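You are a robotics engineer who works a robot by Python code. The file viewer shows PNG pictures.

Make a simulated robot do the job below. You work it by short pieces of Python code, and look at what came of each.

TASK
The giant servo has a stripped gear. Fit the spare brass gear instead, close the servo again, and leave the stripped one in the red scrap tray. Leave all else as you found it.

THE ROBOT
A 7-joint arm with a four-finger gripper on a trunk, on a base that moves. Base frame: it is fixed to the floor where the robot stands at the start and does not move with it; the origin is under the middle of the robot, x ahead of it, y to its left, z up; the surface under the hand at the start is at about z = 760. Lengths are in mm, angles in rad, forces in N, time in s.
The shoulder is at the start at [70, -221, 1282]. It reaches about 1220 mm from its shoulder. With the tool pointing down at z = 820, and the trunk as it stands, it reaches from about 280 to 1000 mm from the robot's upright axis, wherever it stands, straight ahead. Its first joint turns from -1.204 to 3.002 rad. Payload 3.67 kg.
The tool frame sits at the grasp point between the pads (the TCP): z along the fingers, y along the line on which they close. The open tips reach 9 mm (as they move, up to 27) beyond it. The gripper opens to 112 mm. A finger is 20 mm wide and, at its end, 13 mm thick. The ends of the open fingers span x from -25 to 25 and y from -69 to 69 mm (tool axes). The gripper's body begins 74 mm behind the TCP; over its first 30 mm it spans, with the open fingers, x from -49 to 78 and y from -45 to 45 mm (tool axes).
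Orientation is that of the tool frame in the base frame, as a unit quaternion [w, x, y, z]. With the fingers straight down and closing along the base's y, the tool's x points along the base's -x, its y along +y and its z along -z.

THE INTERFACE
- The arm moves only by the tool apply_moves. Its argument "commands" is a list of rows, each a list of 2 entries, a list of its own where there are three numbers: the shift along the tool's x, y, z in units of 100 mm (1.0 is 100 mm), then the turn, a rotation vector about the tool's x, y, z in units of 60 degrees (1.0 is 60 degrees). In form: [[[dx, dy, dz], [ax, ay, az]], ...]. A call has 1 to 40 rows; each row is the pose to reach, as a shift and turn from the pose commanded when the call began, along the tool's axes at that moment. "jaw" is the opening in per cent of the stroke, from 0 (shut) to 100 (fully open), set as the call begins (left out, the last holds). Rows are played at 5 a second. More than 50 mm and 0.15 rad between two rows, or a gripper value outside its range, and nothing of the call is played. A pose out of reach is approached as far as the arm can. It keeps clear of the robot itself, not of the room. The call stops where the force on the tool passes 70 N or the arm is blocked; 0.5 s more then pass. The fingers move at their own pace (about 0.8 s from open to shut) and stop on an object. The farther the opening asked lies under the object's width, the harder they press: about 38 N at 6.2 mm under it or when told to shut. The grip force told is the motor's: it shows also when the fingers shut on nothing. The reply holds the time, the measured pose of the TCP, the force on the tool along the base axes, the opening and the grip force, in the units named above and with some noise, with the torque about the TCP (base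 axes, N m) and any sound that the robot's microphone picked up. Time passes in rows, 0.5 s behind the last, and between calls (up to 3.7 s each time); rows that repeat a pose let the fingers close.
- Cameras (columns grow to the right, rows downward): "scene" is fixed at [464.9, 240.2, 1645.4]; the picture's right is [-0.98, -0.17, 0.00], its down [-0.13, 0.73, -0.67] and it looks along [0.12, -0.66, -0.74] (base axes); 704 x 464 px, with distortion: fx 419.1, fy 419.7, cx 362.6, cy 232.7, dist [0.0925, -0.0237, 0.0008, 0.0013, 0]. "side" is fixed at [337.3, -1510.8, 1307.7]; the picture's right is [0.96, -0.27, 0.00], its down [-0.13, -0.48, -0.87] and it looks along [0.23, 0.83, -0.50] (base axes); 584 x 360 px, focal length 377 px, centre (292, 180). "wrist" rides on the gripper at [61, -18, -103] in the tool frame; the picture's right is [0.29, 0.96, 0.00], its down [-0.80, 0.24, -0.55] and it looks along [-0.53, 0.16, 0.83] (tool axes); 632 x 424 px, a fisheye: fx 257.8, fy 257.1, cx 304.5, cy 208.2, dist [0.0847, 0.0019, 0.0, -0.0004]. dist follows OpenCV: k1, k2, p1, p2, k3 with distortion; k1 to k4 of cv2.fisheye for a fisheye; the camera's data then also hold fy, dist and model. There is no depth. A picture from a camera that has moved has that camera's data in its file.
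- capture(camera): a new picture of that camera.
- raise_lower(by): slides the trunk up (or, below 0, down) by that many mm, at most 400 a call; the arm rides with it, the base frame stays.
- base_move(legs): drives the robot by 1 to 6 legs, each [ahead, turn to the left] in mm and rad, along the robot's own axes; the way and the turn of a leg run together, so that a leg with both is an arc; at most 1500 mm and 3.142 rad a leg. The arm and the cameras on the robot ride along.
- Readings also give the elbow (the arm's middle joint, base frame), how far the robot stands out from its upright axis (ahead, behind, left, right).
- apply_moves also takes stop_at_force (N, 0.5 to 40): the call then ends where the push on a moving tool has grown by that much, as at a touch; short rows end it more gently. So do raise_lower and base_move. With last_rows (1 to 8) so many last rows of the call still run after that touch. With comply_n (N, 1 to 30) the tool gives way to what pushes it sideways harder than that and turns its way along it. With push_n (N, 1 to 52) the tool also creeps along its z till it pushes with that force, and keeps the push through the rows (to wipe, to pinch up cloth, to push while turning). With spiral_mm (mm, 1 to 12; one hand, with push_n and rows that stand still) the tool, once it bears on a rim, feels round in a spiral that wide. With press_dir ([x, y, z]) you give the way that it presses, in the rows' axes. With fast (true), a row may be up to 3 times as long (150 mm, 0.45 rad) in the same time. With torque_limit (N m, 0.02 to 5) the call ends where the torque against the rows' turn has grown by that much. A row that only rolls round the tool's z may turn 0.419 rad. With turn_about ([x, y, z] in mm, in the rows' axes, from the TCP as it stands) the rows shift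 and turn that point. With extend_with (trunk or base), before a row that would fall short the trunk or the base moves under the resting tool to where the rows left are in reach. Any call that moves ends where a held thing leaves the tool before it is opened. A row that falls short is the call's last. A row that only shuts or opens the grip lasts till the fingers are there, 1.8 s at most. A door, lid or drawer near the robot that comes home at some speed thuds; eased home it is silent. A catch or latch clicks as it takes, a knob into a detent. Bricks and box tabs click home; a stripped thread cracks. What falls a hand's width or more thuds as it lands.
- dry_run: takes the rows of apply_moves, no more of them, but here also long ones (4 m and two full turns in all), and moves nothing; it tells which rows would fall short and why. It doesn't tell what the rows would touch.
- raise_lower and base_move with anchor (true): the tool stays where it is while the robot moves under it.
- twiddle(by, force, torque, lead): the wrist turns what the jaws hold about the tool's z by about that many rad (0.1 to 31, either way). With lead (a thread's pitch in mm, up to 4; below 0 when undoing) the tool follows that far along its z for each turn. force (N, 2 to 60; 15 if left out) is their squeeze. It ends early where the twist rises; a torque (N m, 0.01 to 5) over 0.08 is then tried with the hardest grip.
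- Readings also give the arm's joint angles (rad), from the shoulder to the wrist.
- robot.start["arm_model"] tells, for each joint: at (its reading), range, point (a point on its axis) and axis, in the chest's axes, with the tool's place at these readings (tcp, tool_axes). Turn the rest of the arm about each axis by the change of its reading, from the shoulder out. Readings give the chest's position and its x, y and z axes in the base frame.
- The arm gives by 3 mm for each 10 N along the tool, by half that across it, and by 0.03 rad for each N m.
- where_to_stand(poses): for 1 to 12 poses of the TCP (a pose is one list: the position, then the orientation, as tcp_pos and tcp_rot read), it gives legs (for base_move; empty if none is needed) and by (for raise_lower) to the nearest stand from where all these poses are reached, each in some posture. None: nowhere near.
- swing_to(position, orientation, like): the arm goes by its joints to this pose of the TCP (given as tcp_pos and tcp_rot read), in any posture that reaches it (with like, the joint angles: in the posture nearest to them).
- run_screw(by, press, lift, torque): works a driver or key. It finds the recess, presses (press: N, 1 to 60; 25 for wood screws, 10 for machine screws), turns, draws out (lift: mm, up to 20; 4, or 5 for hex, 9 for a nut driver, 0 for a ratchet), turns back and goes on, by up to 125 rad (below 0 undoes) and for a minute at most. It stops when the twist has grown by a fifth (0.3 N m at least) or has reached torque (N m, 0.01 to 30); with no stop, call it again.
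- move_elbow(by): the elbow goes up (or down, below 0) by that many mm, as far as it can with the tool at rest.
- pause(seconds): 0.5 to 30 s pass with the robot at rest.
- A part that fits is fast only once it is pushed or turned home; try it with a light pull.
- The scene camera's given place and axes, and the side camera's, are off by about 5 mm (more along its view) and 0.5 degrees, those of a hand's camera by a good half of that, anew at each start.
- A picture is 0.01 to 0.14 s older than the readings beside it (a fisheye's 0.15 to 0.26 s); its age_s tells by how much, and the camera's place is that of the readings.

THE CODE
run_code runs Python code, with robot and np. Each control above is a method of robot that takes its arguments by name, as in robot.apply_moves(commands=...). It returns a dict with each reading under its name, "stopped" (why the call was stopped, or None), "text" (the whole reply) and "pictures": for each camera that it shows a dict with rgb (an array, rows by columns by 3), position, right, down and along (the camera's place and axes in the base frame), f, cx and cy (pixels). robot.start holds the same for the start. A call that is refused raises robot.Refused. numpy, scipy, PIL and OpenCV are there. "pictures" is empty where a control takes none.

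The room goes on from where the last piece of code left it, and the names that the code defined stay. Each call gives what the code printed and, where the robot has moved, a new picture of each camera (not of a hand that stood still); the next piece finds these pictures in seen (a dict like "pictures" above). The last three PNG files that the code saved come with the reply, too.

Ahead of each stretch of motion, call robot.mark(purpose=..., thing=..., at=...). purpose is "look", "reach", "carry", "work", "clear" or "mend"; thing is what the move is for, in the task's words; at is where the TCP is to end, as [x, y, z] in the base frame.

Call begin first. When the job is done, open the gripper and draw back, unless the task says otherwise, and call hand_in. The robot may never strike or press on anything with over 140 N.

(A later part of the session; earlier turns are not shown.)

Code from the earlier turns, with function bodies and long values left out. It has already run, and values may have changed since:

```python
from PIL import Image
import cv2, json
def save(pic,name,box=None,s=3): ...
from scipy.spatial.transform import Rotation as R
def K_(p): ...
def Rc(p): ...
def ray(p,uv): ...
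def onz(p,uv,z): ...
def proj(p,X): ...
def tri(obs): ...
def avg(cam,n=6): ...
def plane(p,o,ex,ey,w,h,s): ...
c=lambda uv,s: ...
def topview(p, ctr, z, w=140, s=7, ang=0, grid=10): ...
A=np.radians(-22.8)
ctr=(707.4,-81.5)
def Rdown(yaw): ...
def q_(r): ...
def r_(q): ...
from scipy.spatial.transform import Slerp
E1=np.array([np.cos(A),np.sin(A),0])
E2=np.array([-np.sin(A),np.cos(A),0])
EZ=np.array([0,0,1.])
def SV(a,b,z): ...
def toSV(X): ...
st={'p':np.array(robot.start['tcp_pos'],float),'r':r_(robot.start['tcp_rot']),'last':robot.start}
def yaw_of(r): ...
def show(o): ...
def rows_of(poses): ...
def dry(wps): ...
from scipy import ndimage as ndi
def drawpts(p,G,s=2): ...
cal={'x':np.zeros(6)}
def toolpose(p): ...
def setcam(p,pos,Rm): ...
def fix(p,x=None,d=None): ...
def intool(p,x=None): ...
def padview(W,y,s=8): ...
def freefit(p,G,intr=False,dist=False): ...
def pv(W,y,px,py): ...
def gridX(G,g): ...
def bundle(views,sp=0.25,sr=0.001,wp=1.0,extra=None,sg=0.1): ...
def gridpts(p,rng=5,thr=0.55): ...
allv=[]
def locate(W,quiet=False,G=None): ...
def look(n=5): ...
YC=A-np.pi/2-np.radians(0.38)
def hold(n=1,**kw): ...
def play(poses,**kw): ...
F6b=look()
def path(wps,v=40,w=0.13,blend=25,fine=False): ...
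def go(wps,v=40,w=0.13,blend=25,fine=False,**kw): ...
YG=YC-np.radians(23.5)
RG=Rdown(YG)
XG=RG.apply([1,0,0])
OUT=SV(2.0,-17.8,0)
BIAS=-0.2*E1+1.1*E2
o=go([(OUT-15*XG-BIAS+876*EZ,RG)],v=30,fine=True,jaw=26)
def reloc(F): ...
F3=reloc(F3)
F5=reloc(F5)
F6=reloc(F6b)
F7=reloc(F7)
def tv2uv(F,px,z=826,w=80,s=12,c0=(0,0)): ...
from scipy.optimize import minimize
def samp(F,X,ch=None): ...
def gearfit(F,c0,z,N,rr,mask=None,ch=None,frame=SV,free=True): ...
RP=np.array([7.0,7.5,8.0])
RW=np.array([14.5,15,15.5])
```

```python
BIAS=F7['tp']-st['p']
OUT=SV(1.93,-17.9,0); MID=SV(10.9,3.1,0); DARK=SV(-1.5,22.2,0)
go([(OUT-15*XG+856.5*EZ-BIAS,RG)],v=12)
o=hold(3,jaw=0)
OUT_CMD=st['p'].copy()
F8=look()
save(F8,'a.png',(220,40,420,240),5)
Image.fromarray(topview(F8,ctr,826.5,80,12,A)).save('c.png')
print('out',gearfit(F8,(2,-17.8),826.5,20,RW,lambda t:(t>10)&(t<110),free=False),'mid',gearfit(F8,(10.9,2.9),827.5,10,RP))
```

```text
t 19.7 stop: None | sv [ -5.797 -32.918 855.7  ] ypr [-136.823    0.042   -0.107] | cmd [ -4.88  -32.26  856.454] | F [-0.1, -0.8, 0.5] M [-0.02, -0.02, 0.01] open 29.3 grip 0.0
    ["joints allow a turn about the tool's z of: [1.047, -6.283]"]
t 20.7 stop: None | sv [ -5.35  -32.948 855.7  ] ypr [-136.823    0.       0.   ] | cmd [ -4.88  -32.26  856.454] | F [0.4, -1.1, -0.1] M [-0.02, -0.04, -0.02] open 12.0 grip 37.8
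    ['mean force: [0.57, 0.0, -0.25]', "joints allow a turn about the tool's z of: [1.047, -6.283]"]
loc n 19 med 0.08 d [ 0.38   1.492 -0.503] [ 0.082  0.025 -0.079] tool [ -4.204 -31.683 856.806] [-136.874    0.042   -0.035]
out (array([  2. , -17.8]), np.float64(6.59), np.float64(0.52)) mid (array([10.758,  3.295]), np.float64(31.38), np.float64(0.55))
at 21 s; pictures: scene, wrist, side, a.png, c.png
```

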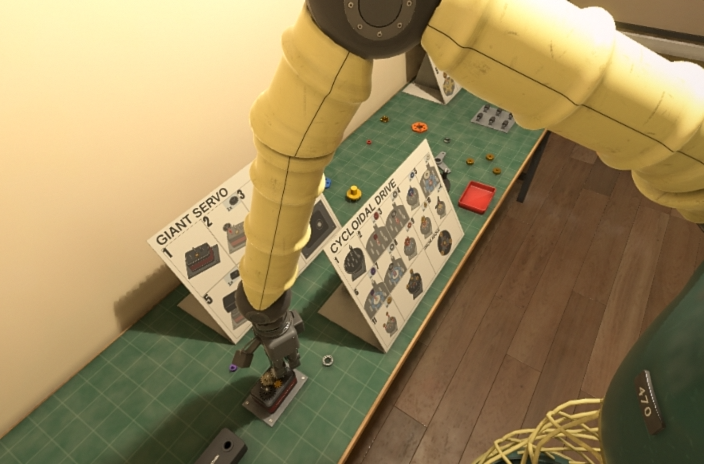

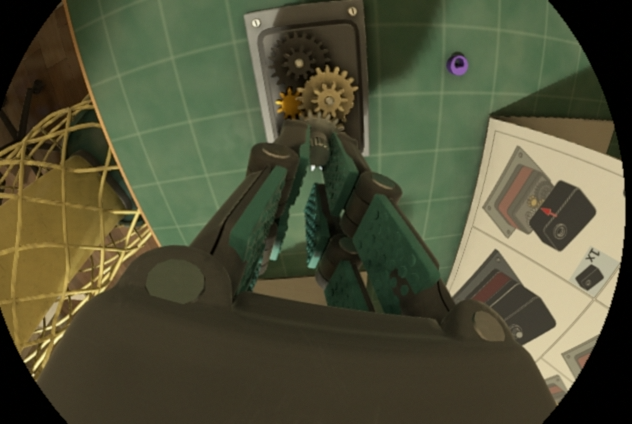

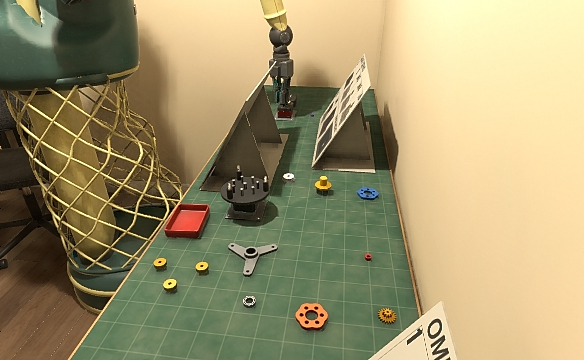

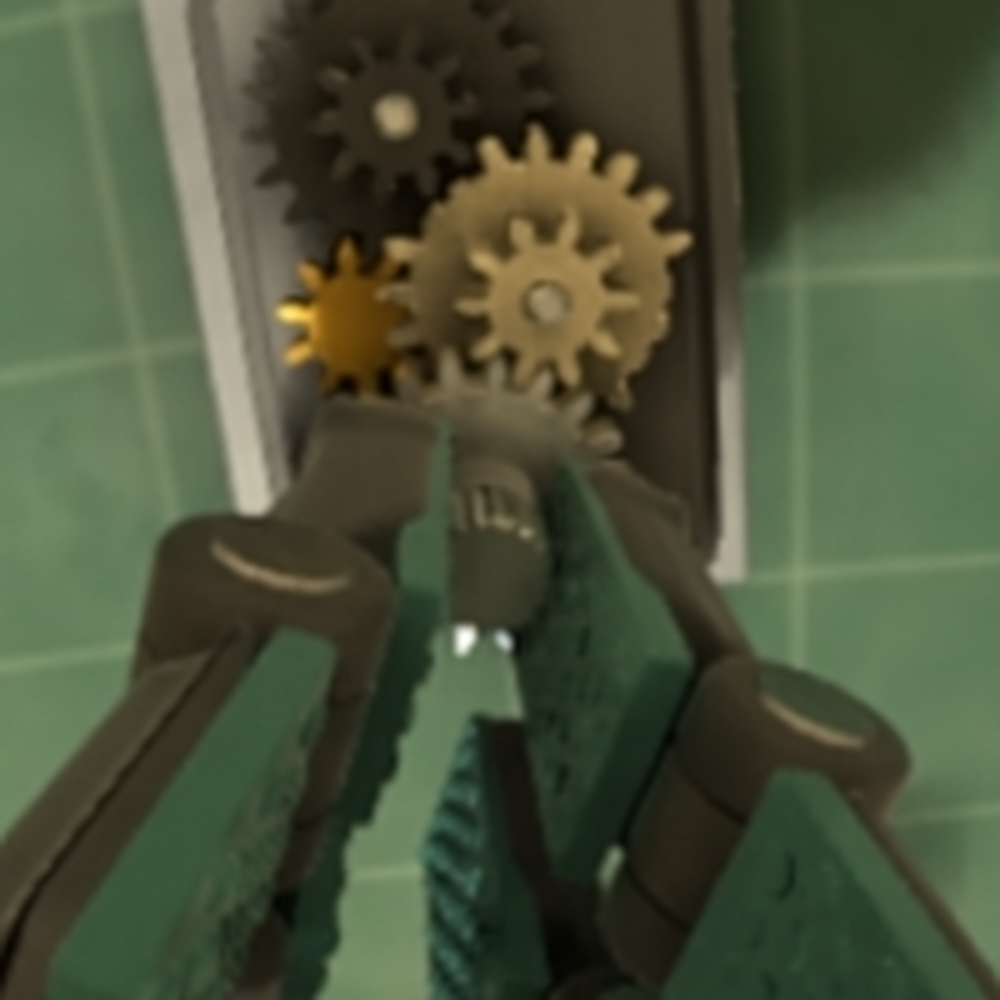

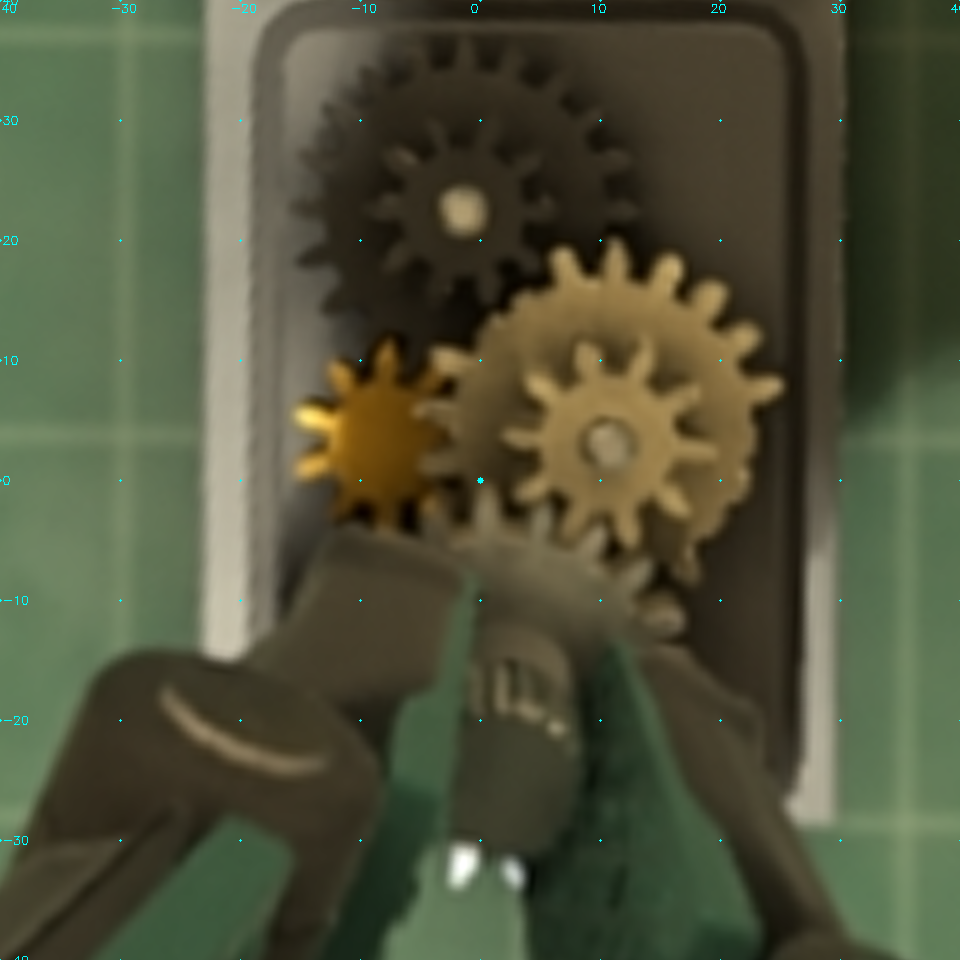

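```python
PARK=SV(-95,10,0)
robot.mark(purpose='carry',thing='output gear',at=list(PARK+795*EZ))
o=play([(OUT_CMD+EZ*h,RG) for h in (1.5,3.5,6,9,13,18,24,30,34,35)])
F9=look()
save(F9,'a.png',(220,20,420,220),5)
save(avg('scene',3),'b.png',(230,345,320,430),10)
save(avg('side',3),'c.png',(260,70,310,125),16)
```

```text
t 23.0 stop: None | sv [ -4.913 -32.439 892.2  ] ypr [-136.823    0.042   -0.107] | cmd [ -4.88  -32.26  891.454] | F [-0.3, -1.1, -0.2] M [-0.01, 0.0, 0.02] open 12.0 grip 37.9
    ["joints allow a turn about the tool's z of: [0.873, -6.283]"]
loc n 20 med 0.06 d [ 1.307  1.235 -1.883] [ 0.066 -0.055 -0.029] tool [ -4.286 -31.647 891.219] [-136.858    0.065   -0.07 ]
at 23 s; pictures: scene, wrist, side, a.png, b.png, c.png
```

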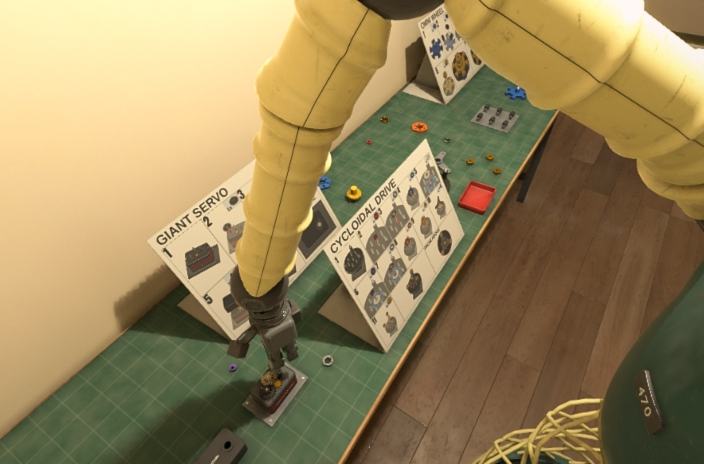

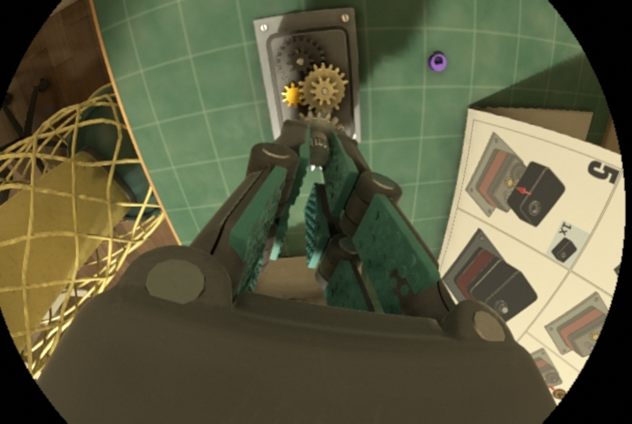

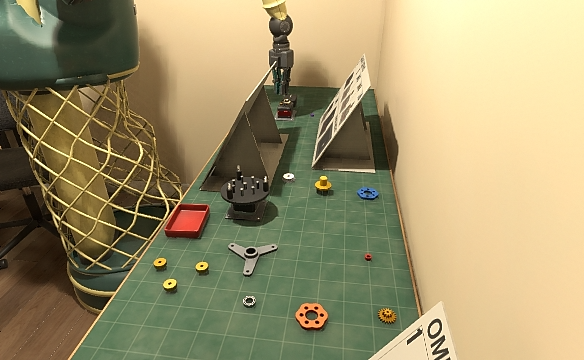

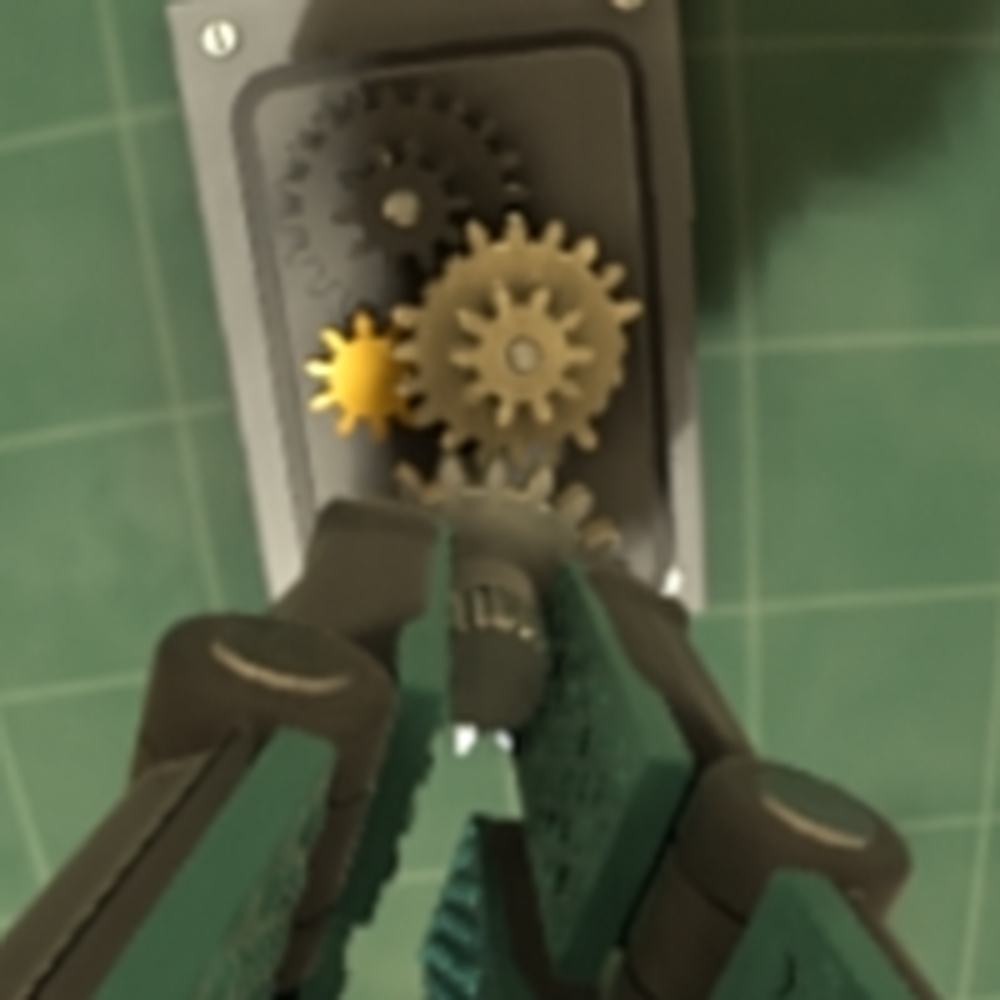

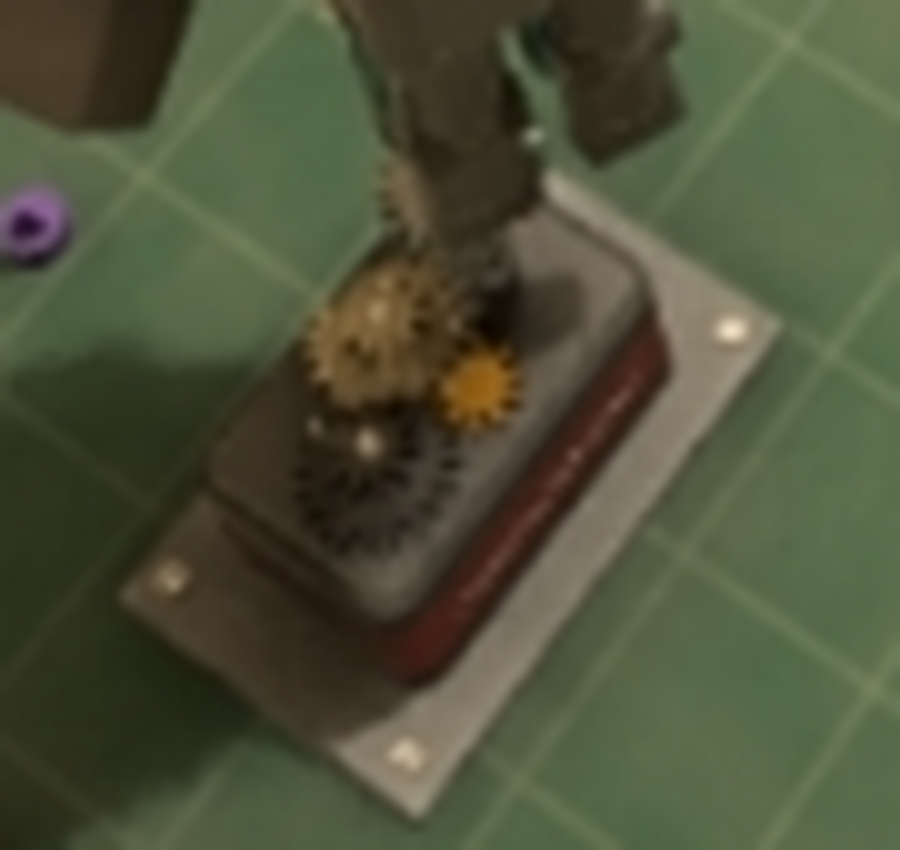

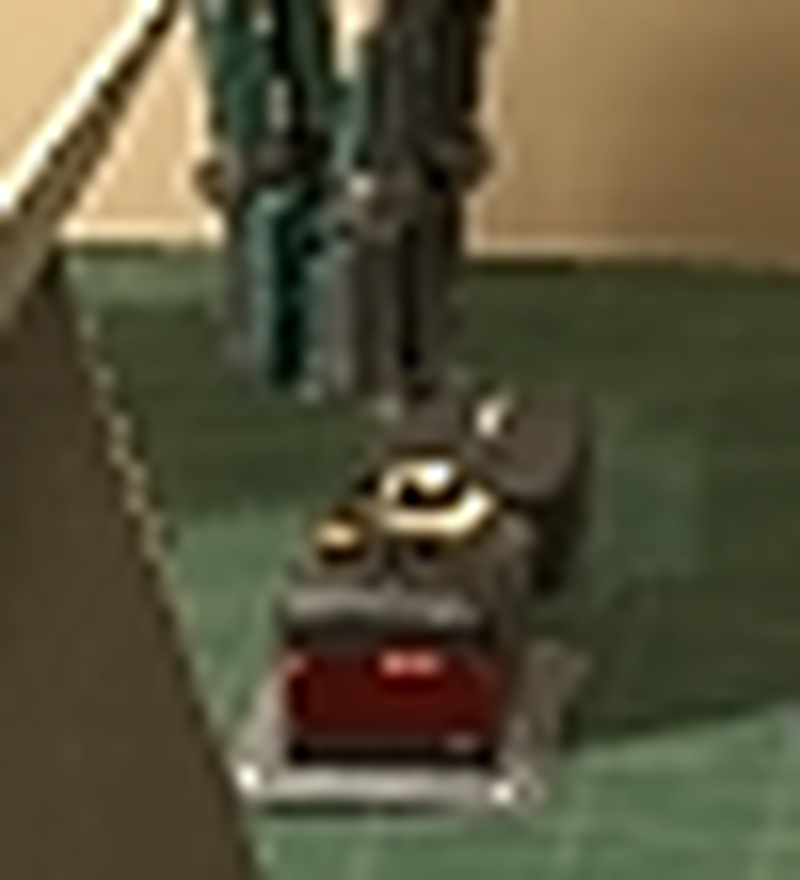

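```python
PARK=SV(-90,0,0)
robot.mark(purpose='carry',thing='output gear',at=list(PARK+795*EZ))
go([(SV(-75,-6,890),RG),(PARK+860*EZ,RG),(PARK+803*EZ,RG)],v=32)
o=play([(PARK+z*EZ,RG) for z in np.arange(801.5,788,-1.5)],stop_at_force=3)
F10=look()
save(F10,'a.png',(220,20,520,220),4)
S3=avg('scene');save(S3,'b.png',(230,345,340,440),10)
```

```text
t 24.9 stop: None | sv [-90.946  -0.155 802.9  ] ypr [-136.823    0.       0.   ] | cmd [-90.  -0. 803.] | F [0.0, 0.8, -0.2] M [-0.01, 0.05, -0.02] open 12.0 grip 38.1
    ["joints allow a turn about the tool's z of: [0.873, -6.283]"]
t 26.9 stop: stopped in row 7: the force on the tool changed by as much as was asked; the commanded pose now lies on the row's line, as far along as the tool got | sv [-89.52   -0.966 795.1  ] ypr [-136.823    0.042   -0.107] | cmd [-90.     -0.    795.125] | F [-0.8, 0.2, 1.0] M [0.02, 0.0, 0.0] open 12.0 grip 38.3
    ["joints allow a turn about the tool's z of: [0.873, -6.283]", "stopped in row 7: the force on the tool changed by as much as was asked; the commanded pose now lies on the row's line, as far along as the tool got"]
loc n 5 med 0.06 d [ 3.39   0.608 -0.187] [ 0.024 -0.016  0.005] tool [-89.473   0.87  795.135] [-136.808    0.008   -0.007]
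at 27 s; pictures: scene, wrist, side, a.png, b.png
```

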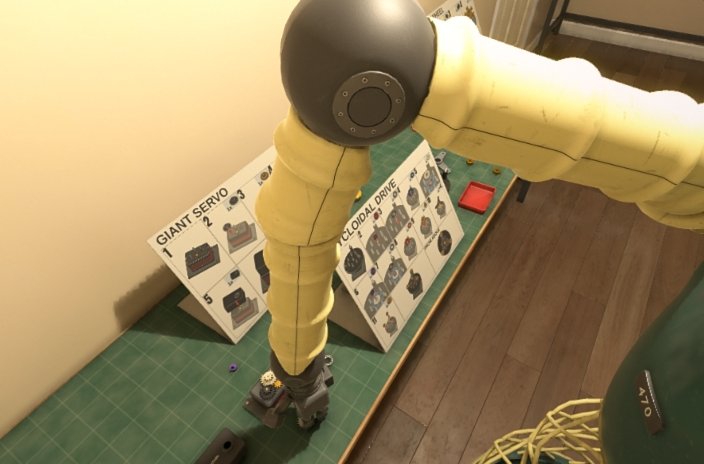

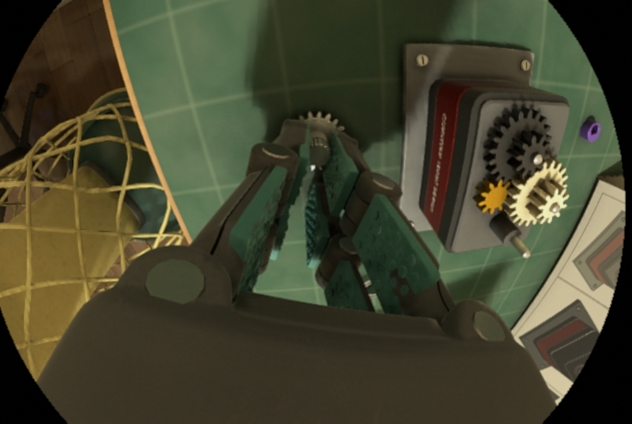

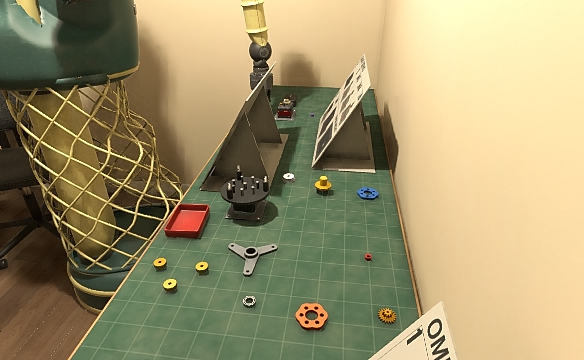

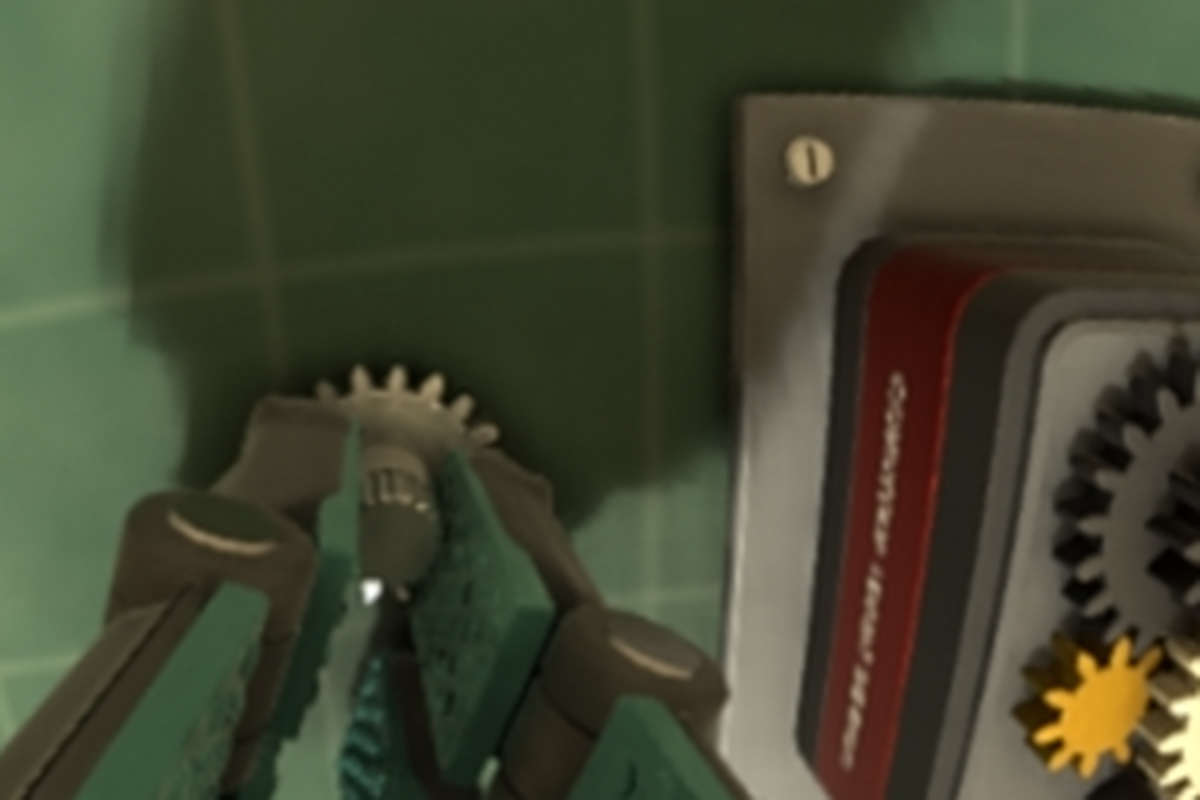

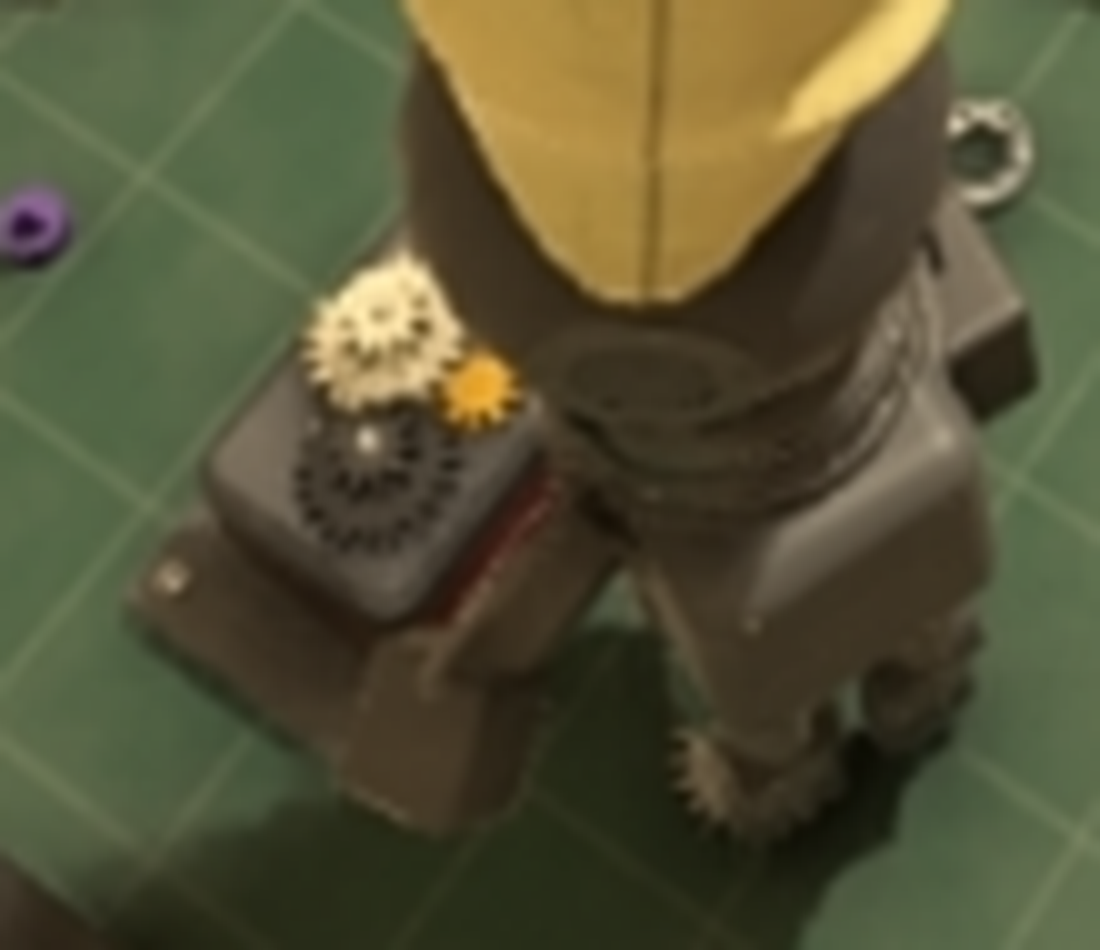

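```python
def sideview(F,c0,z0=795,z1=845,w=50,s=14,gain=1.4):
    d=c0-F['position']; d[2]=0; d/=np.linalg.norm(d); ex=np.cross(d,EZ)
    im=plane(F,np.r_[c0[:2],z1]-ex*w/2,ex,-EZ,w,z1-z0,s); im=np.clip(im*gain,0,255).astype(np.uint8)
    for z in range(int(z0),int(z1)+1):
        y=int((z1-z)*s); x=int(w/2*s)
        cv2.line(im,(x-(6 if z%5==0 else 1),y),(x+(6 if z%5==0 else 1),y),(0,255,255),1)
        if z%5==0: cv2.putText(im,str(z),(5,y+4),0,.45,(0,255,255),1)
    return im
Image.fromarray(np.hstack([sideview(F10,OUT,w=40),sideview(F10,MID,w=40,gain=1),sideview(F10,DARK,w=40,gain=2)])).save('a.png')
save(F10,'b.png',(460,90,590,270),6)
```

```text
at 27 s; pictures: a.png, b.png
```

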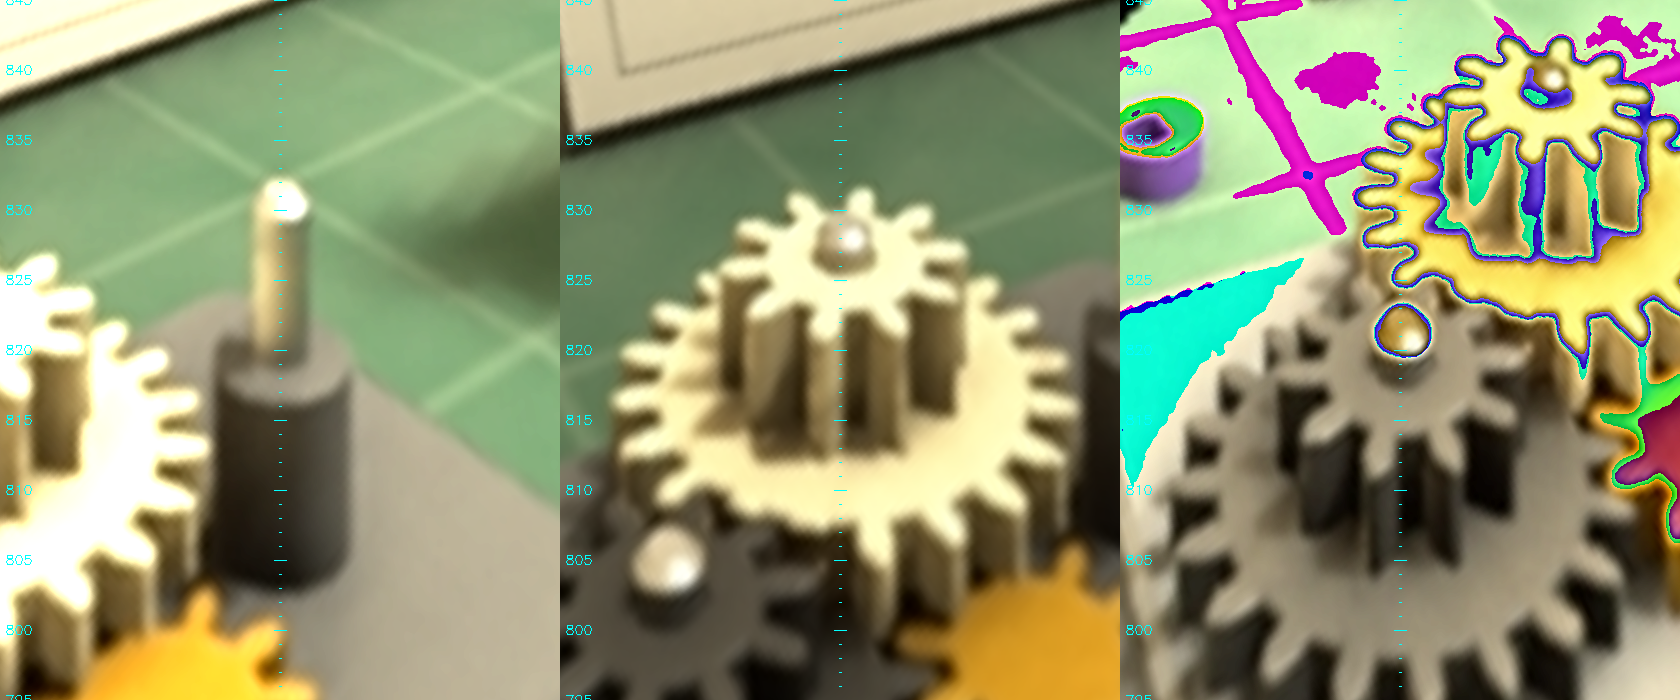

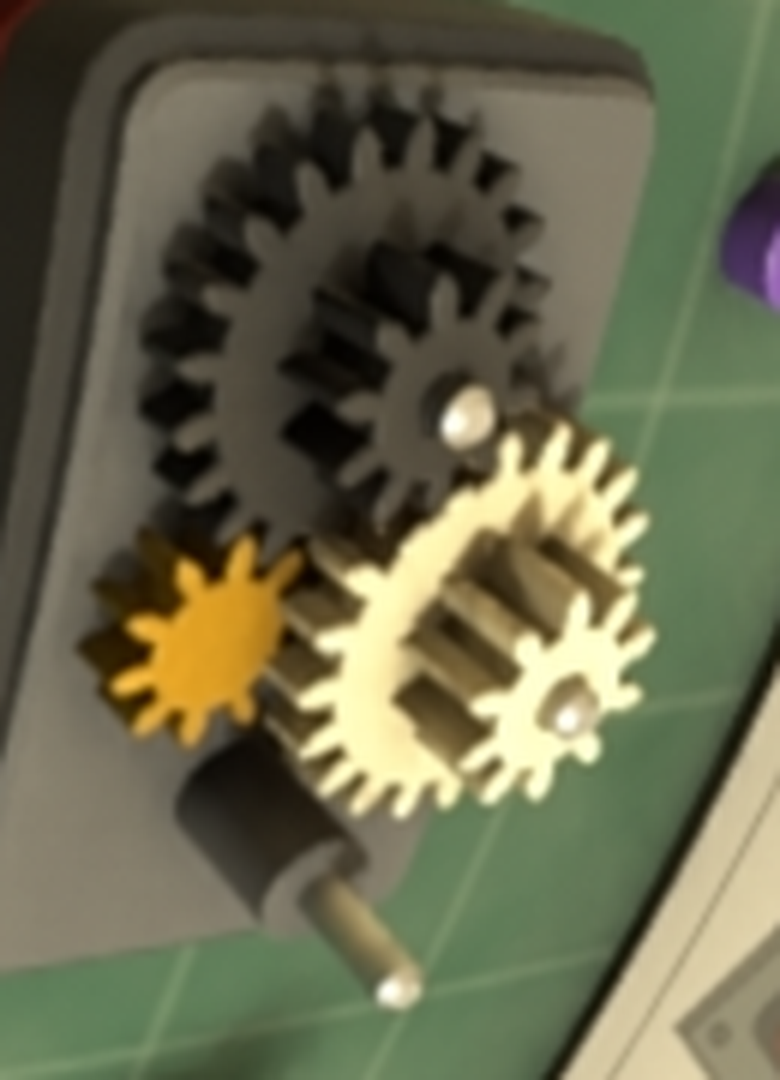

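```python
PARK_CMD=st['p'].copy()
robot.mark(purpose='clear',thing='output gear',at=list(PARK+830*EZ))
play([(PARK_CMD+h*EZ,RG) for h in (0,0,3,14,34)],jaw=25)
F11=look()
XP=18
robot.mark(purpose='reach',thing='stripped gear',at=list(MID-XP*XG+847*EZ))
go([(PARK+15*E1+876*EZ,RG),(MID-XP*XG+874*EZ-BIAS,RG),(MID-XP*XG+858*EZ-BIAS,RG)],v=32,fine=True,blend=20)
F12=look()
Image.fromarray(topview(F11,PARK+15*XG,765,60,12,A)).save('a.png')
save(F12,'b.png',(220,20,420,220),5)
Image.fromarray(topview(F12,ctr,826.7,80,12,A)).save('c.png')
print('mid',gearfit(F12,(10.9,2.9),826.7,10,RP))
```

```text
t 28.6 stop: None | sv [-90.49   -0.723 830.1  ] ypr [-136.823    0.042   -0.107] | cmd [-90.     -0.    829.125] | F [0.3, 0.7, -0.6] M [-0.01, -0.03, -0.02] open 27.9 grip 0.0
    ["joints allow a turn about the tool's z of: [0.698, -6.283]"]
loc n 13 med 0.07 d [ 0.705  1.423 -0.764] [ 0.053 -0.053  0.021] tool [-89.385   1.081 828.964] [-136.851    0.14    -0.009]
t 30.3 stop: None | sv [  3.285 -14.782 858.2  ] ypr [-136.823   -0.107   -0.042] | cmd [  2.875 -14.003 857.954] | F [0.0, -0.2, 1.0] M [-0.01, 0.0, -0.01] open 27.9 grip 0.2
    ["joints allow a turn about the tool's z of: [0.873, -6.283]"]
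loc n 16 med 0.09 d [1.553 0.767 0.867] [ 0.079  0.077 -0.103] tool [  4.256 -12.913 859.027] [-136.832    0.007   -0.207]
mid (array([11.836,  3.237]), np.float64(3.55), np.float64(0.49))
at 30 s; pictures: scene, wrist, side, a.png, b.png, c.png
```

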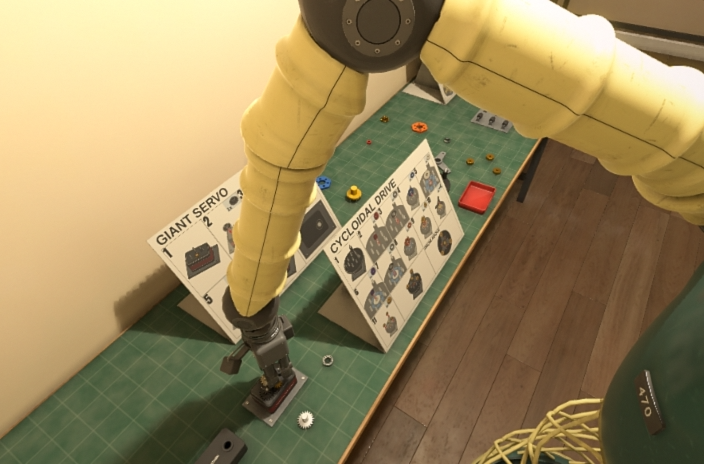

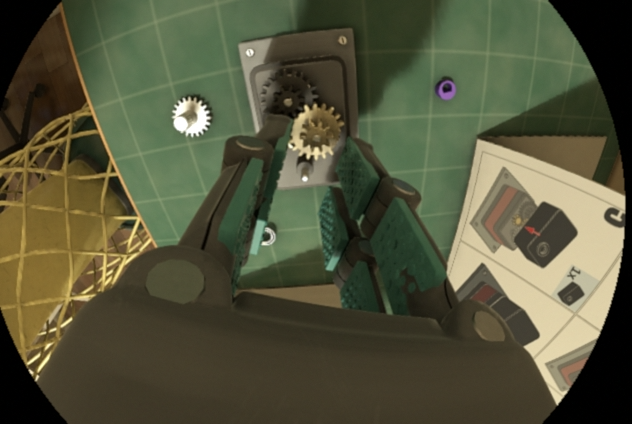

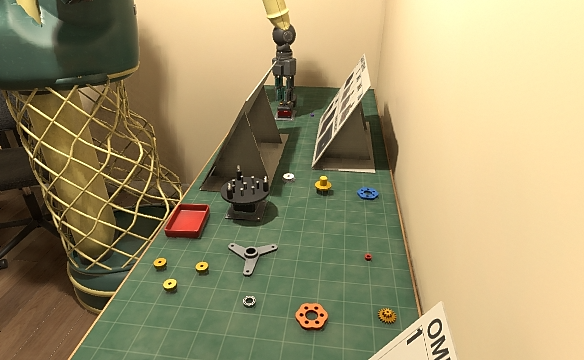

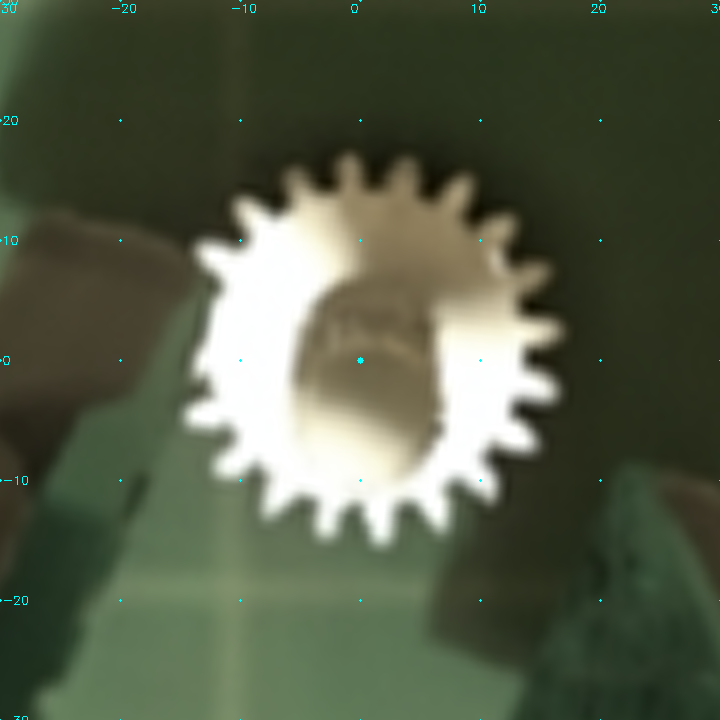

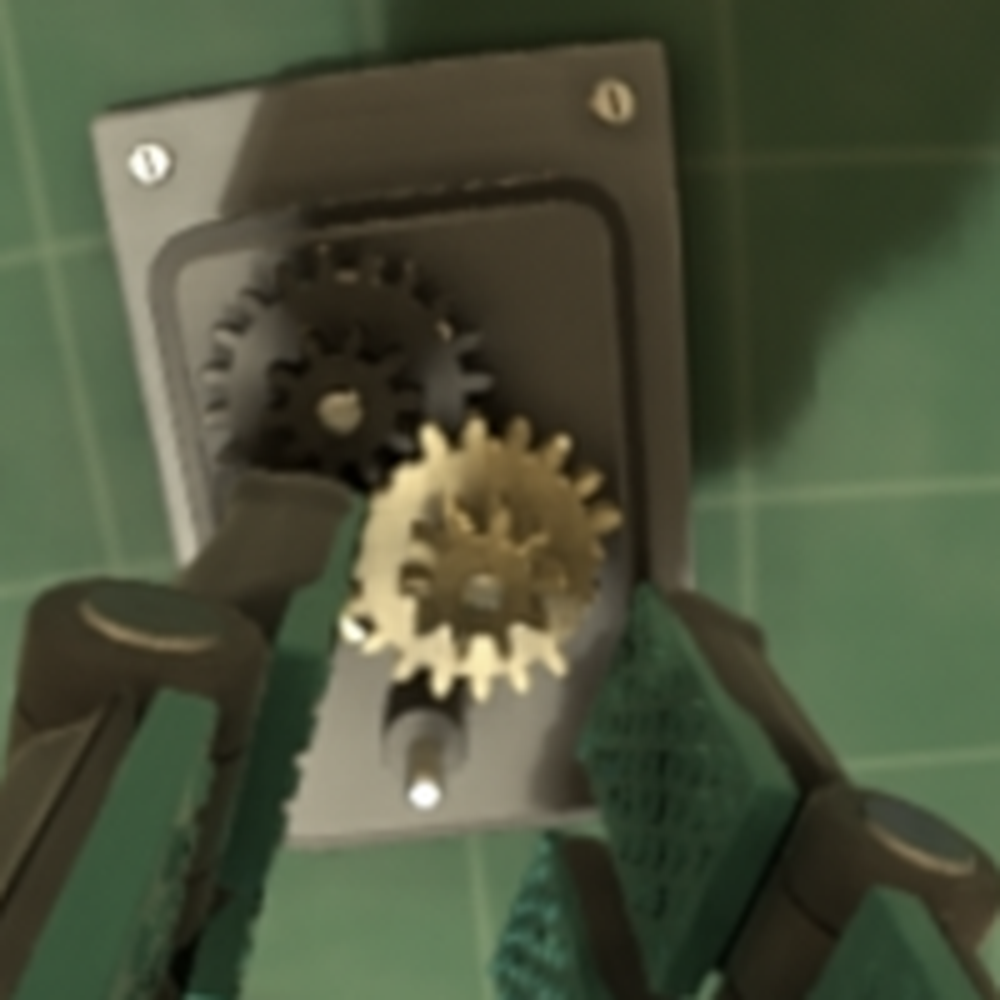

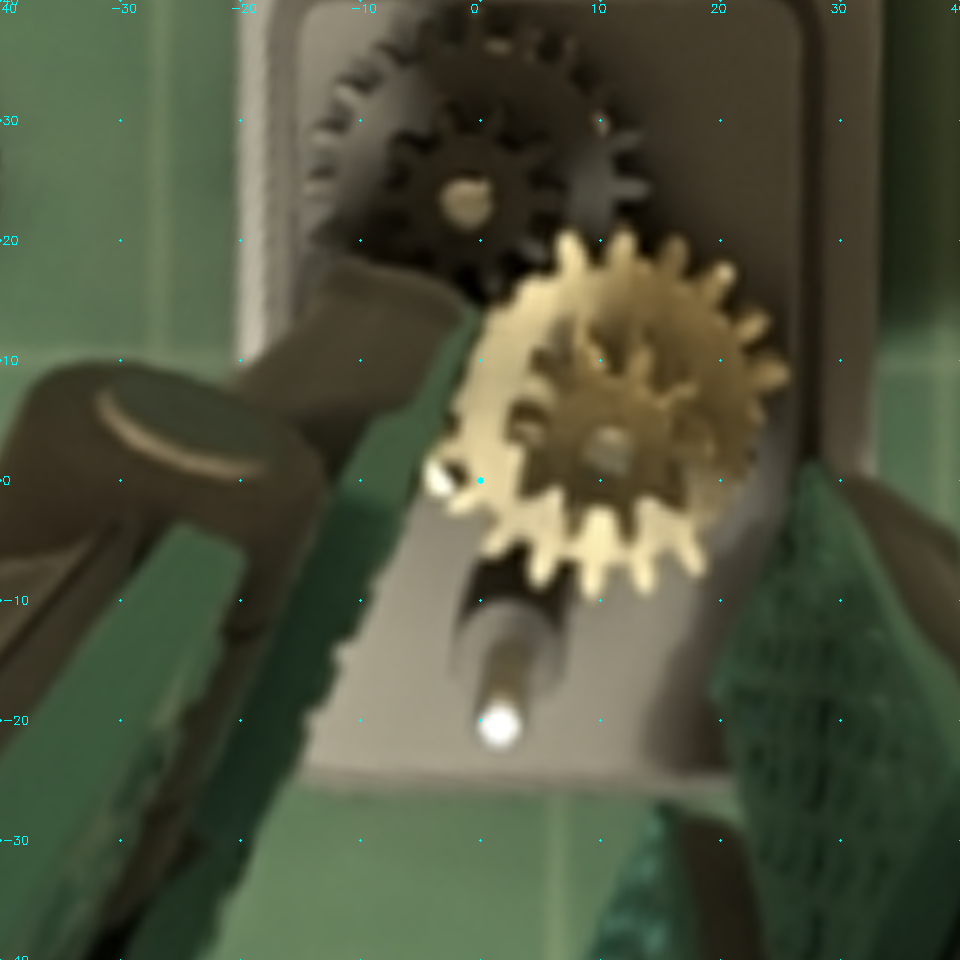

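```python
tgt=MID-XP*XG-BIAS
play([(tgt+z*EZ,RG) for z in (854,850.5,848.2,847.2)],stop_at_force=4)
F13=look()
if not st['last']['stopped']:
    o=hold(3,jaw=0)
    MID_CMD=st['p'].copy()
    F14=look()
    save(F14,'b.png',(220,20,420,220),5)
    Image.fromarray(topview(F14,ctr,817.5,80,12,A)).save('c.png')
```

```text
t 31.3 stop: None | sv [  2.883 -14.083 847.6  ] ypr [-136.823    0.       0.   ] | cmd [  2.875 -14.003 847.154] | F [-0.1, -0.4, 1.6] M [0.07, -0.04, 0.04] open 27.9 grip 0.1
    ["joints allow a turn about the tool's z of: [0.873, -6.283]"]
loc n 16 med 0.07 d [ 0.448  2.427 -0.177] [ 0.058 -0.008 -0.046] tool [  3.247 -12.903 849.168] [-136.83     0.07    -0.125]
t 32.2 stop: None | sv [  2.975 -14.045 847.7  ] ypr [-136.823    0.042   -0.107] | cmd [  2.875 -14.003 847.154] | F [-0.8, 0.7, 3.8] M [0.04, -0.07, 0.04] open 17.2 grip 37.8
    ['mean force: [-1.02, 0.38, 3.3]', "joints allow a turn about the tool's z of: [0.873, -6.283]"]
loc n 18 med 0.06 d [2.278 1.325 0.052] [ 0.058 -0.025 -0.012] tool [  3.851 -13.14  848.221] [-136.767    0.227   -0.181]
at 32 s; pictures: scene, wrist, side, b.png, c.png
```

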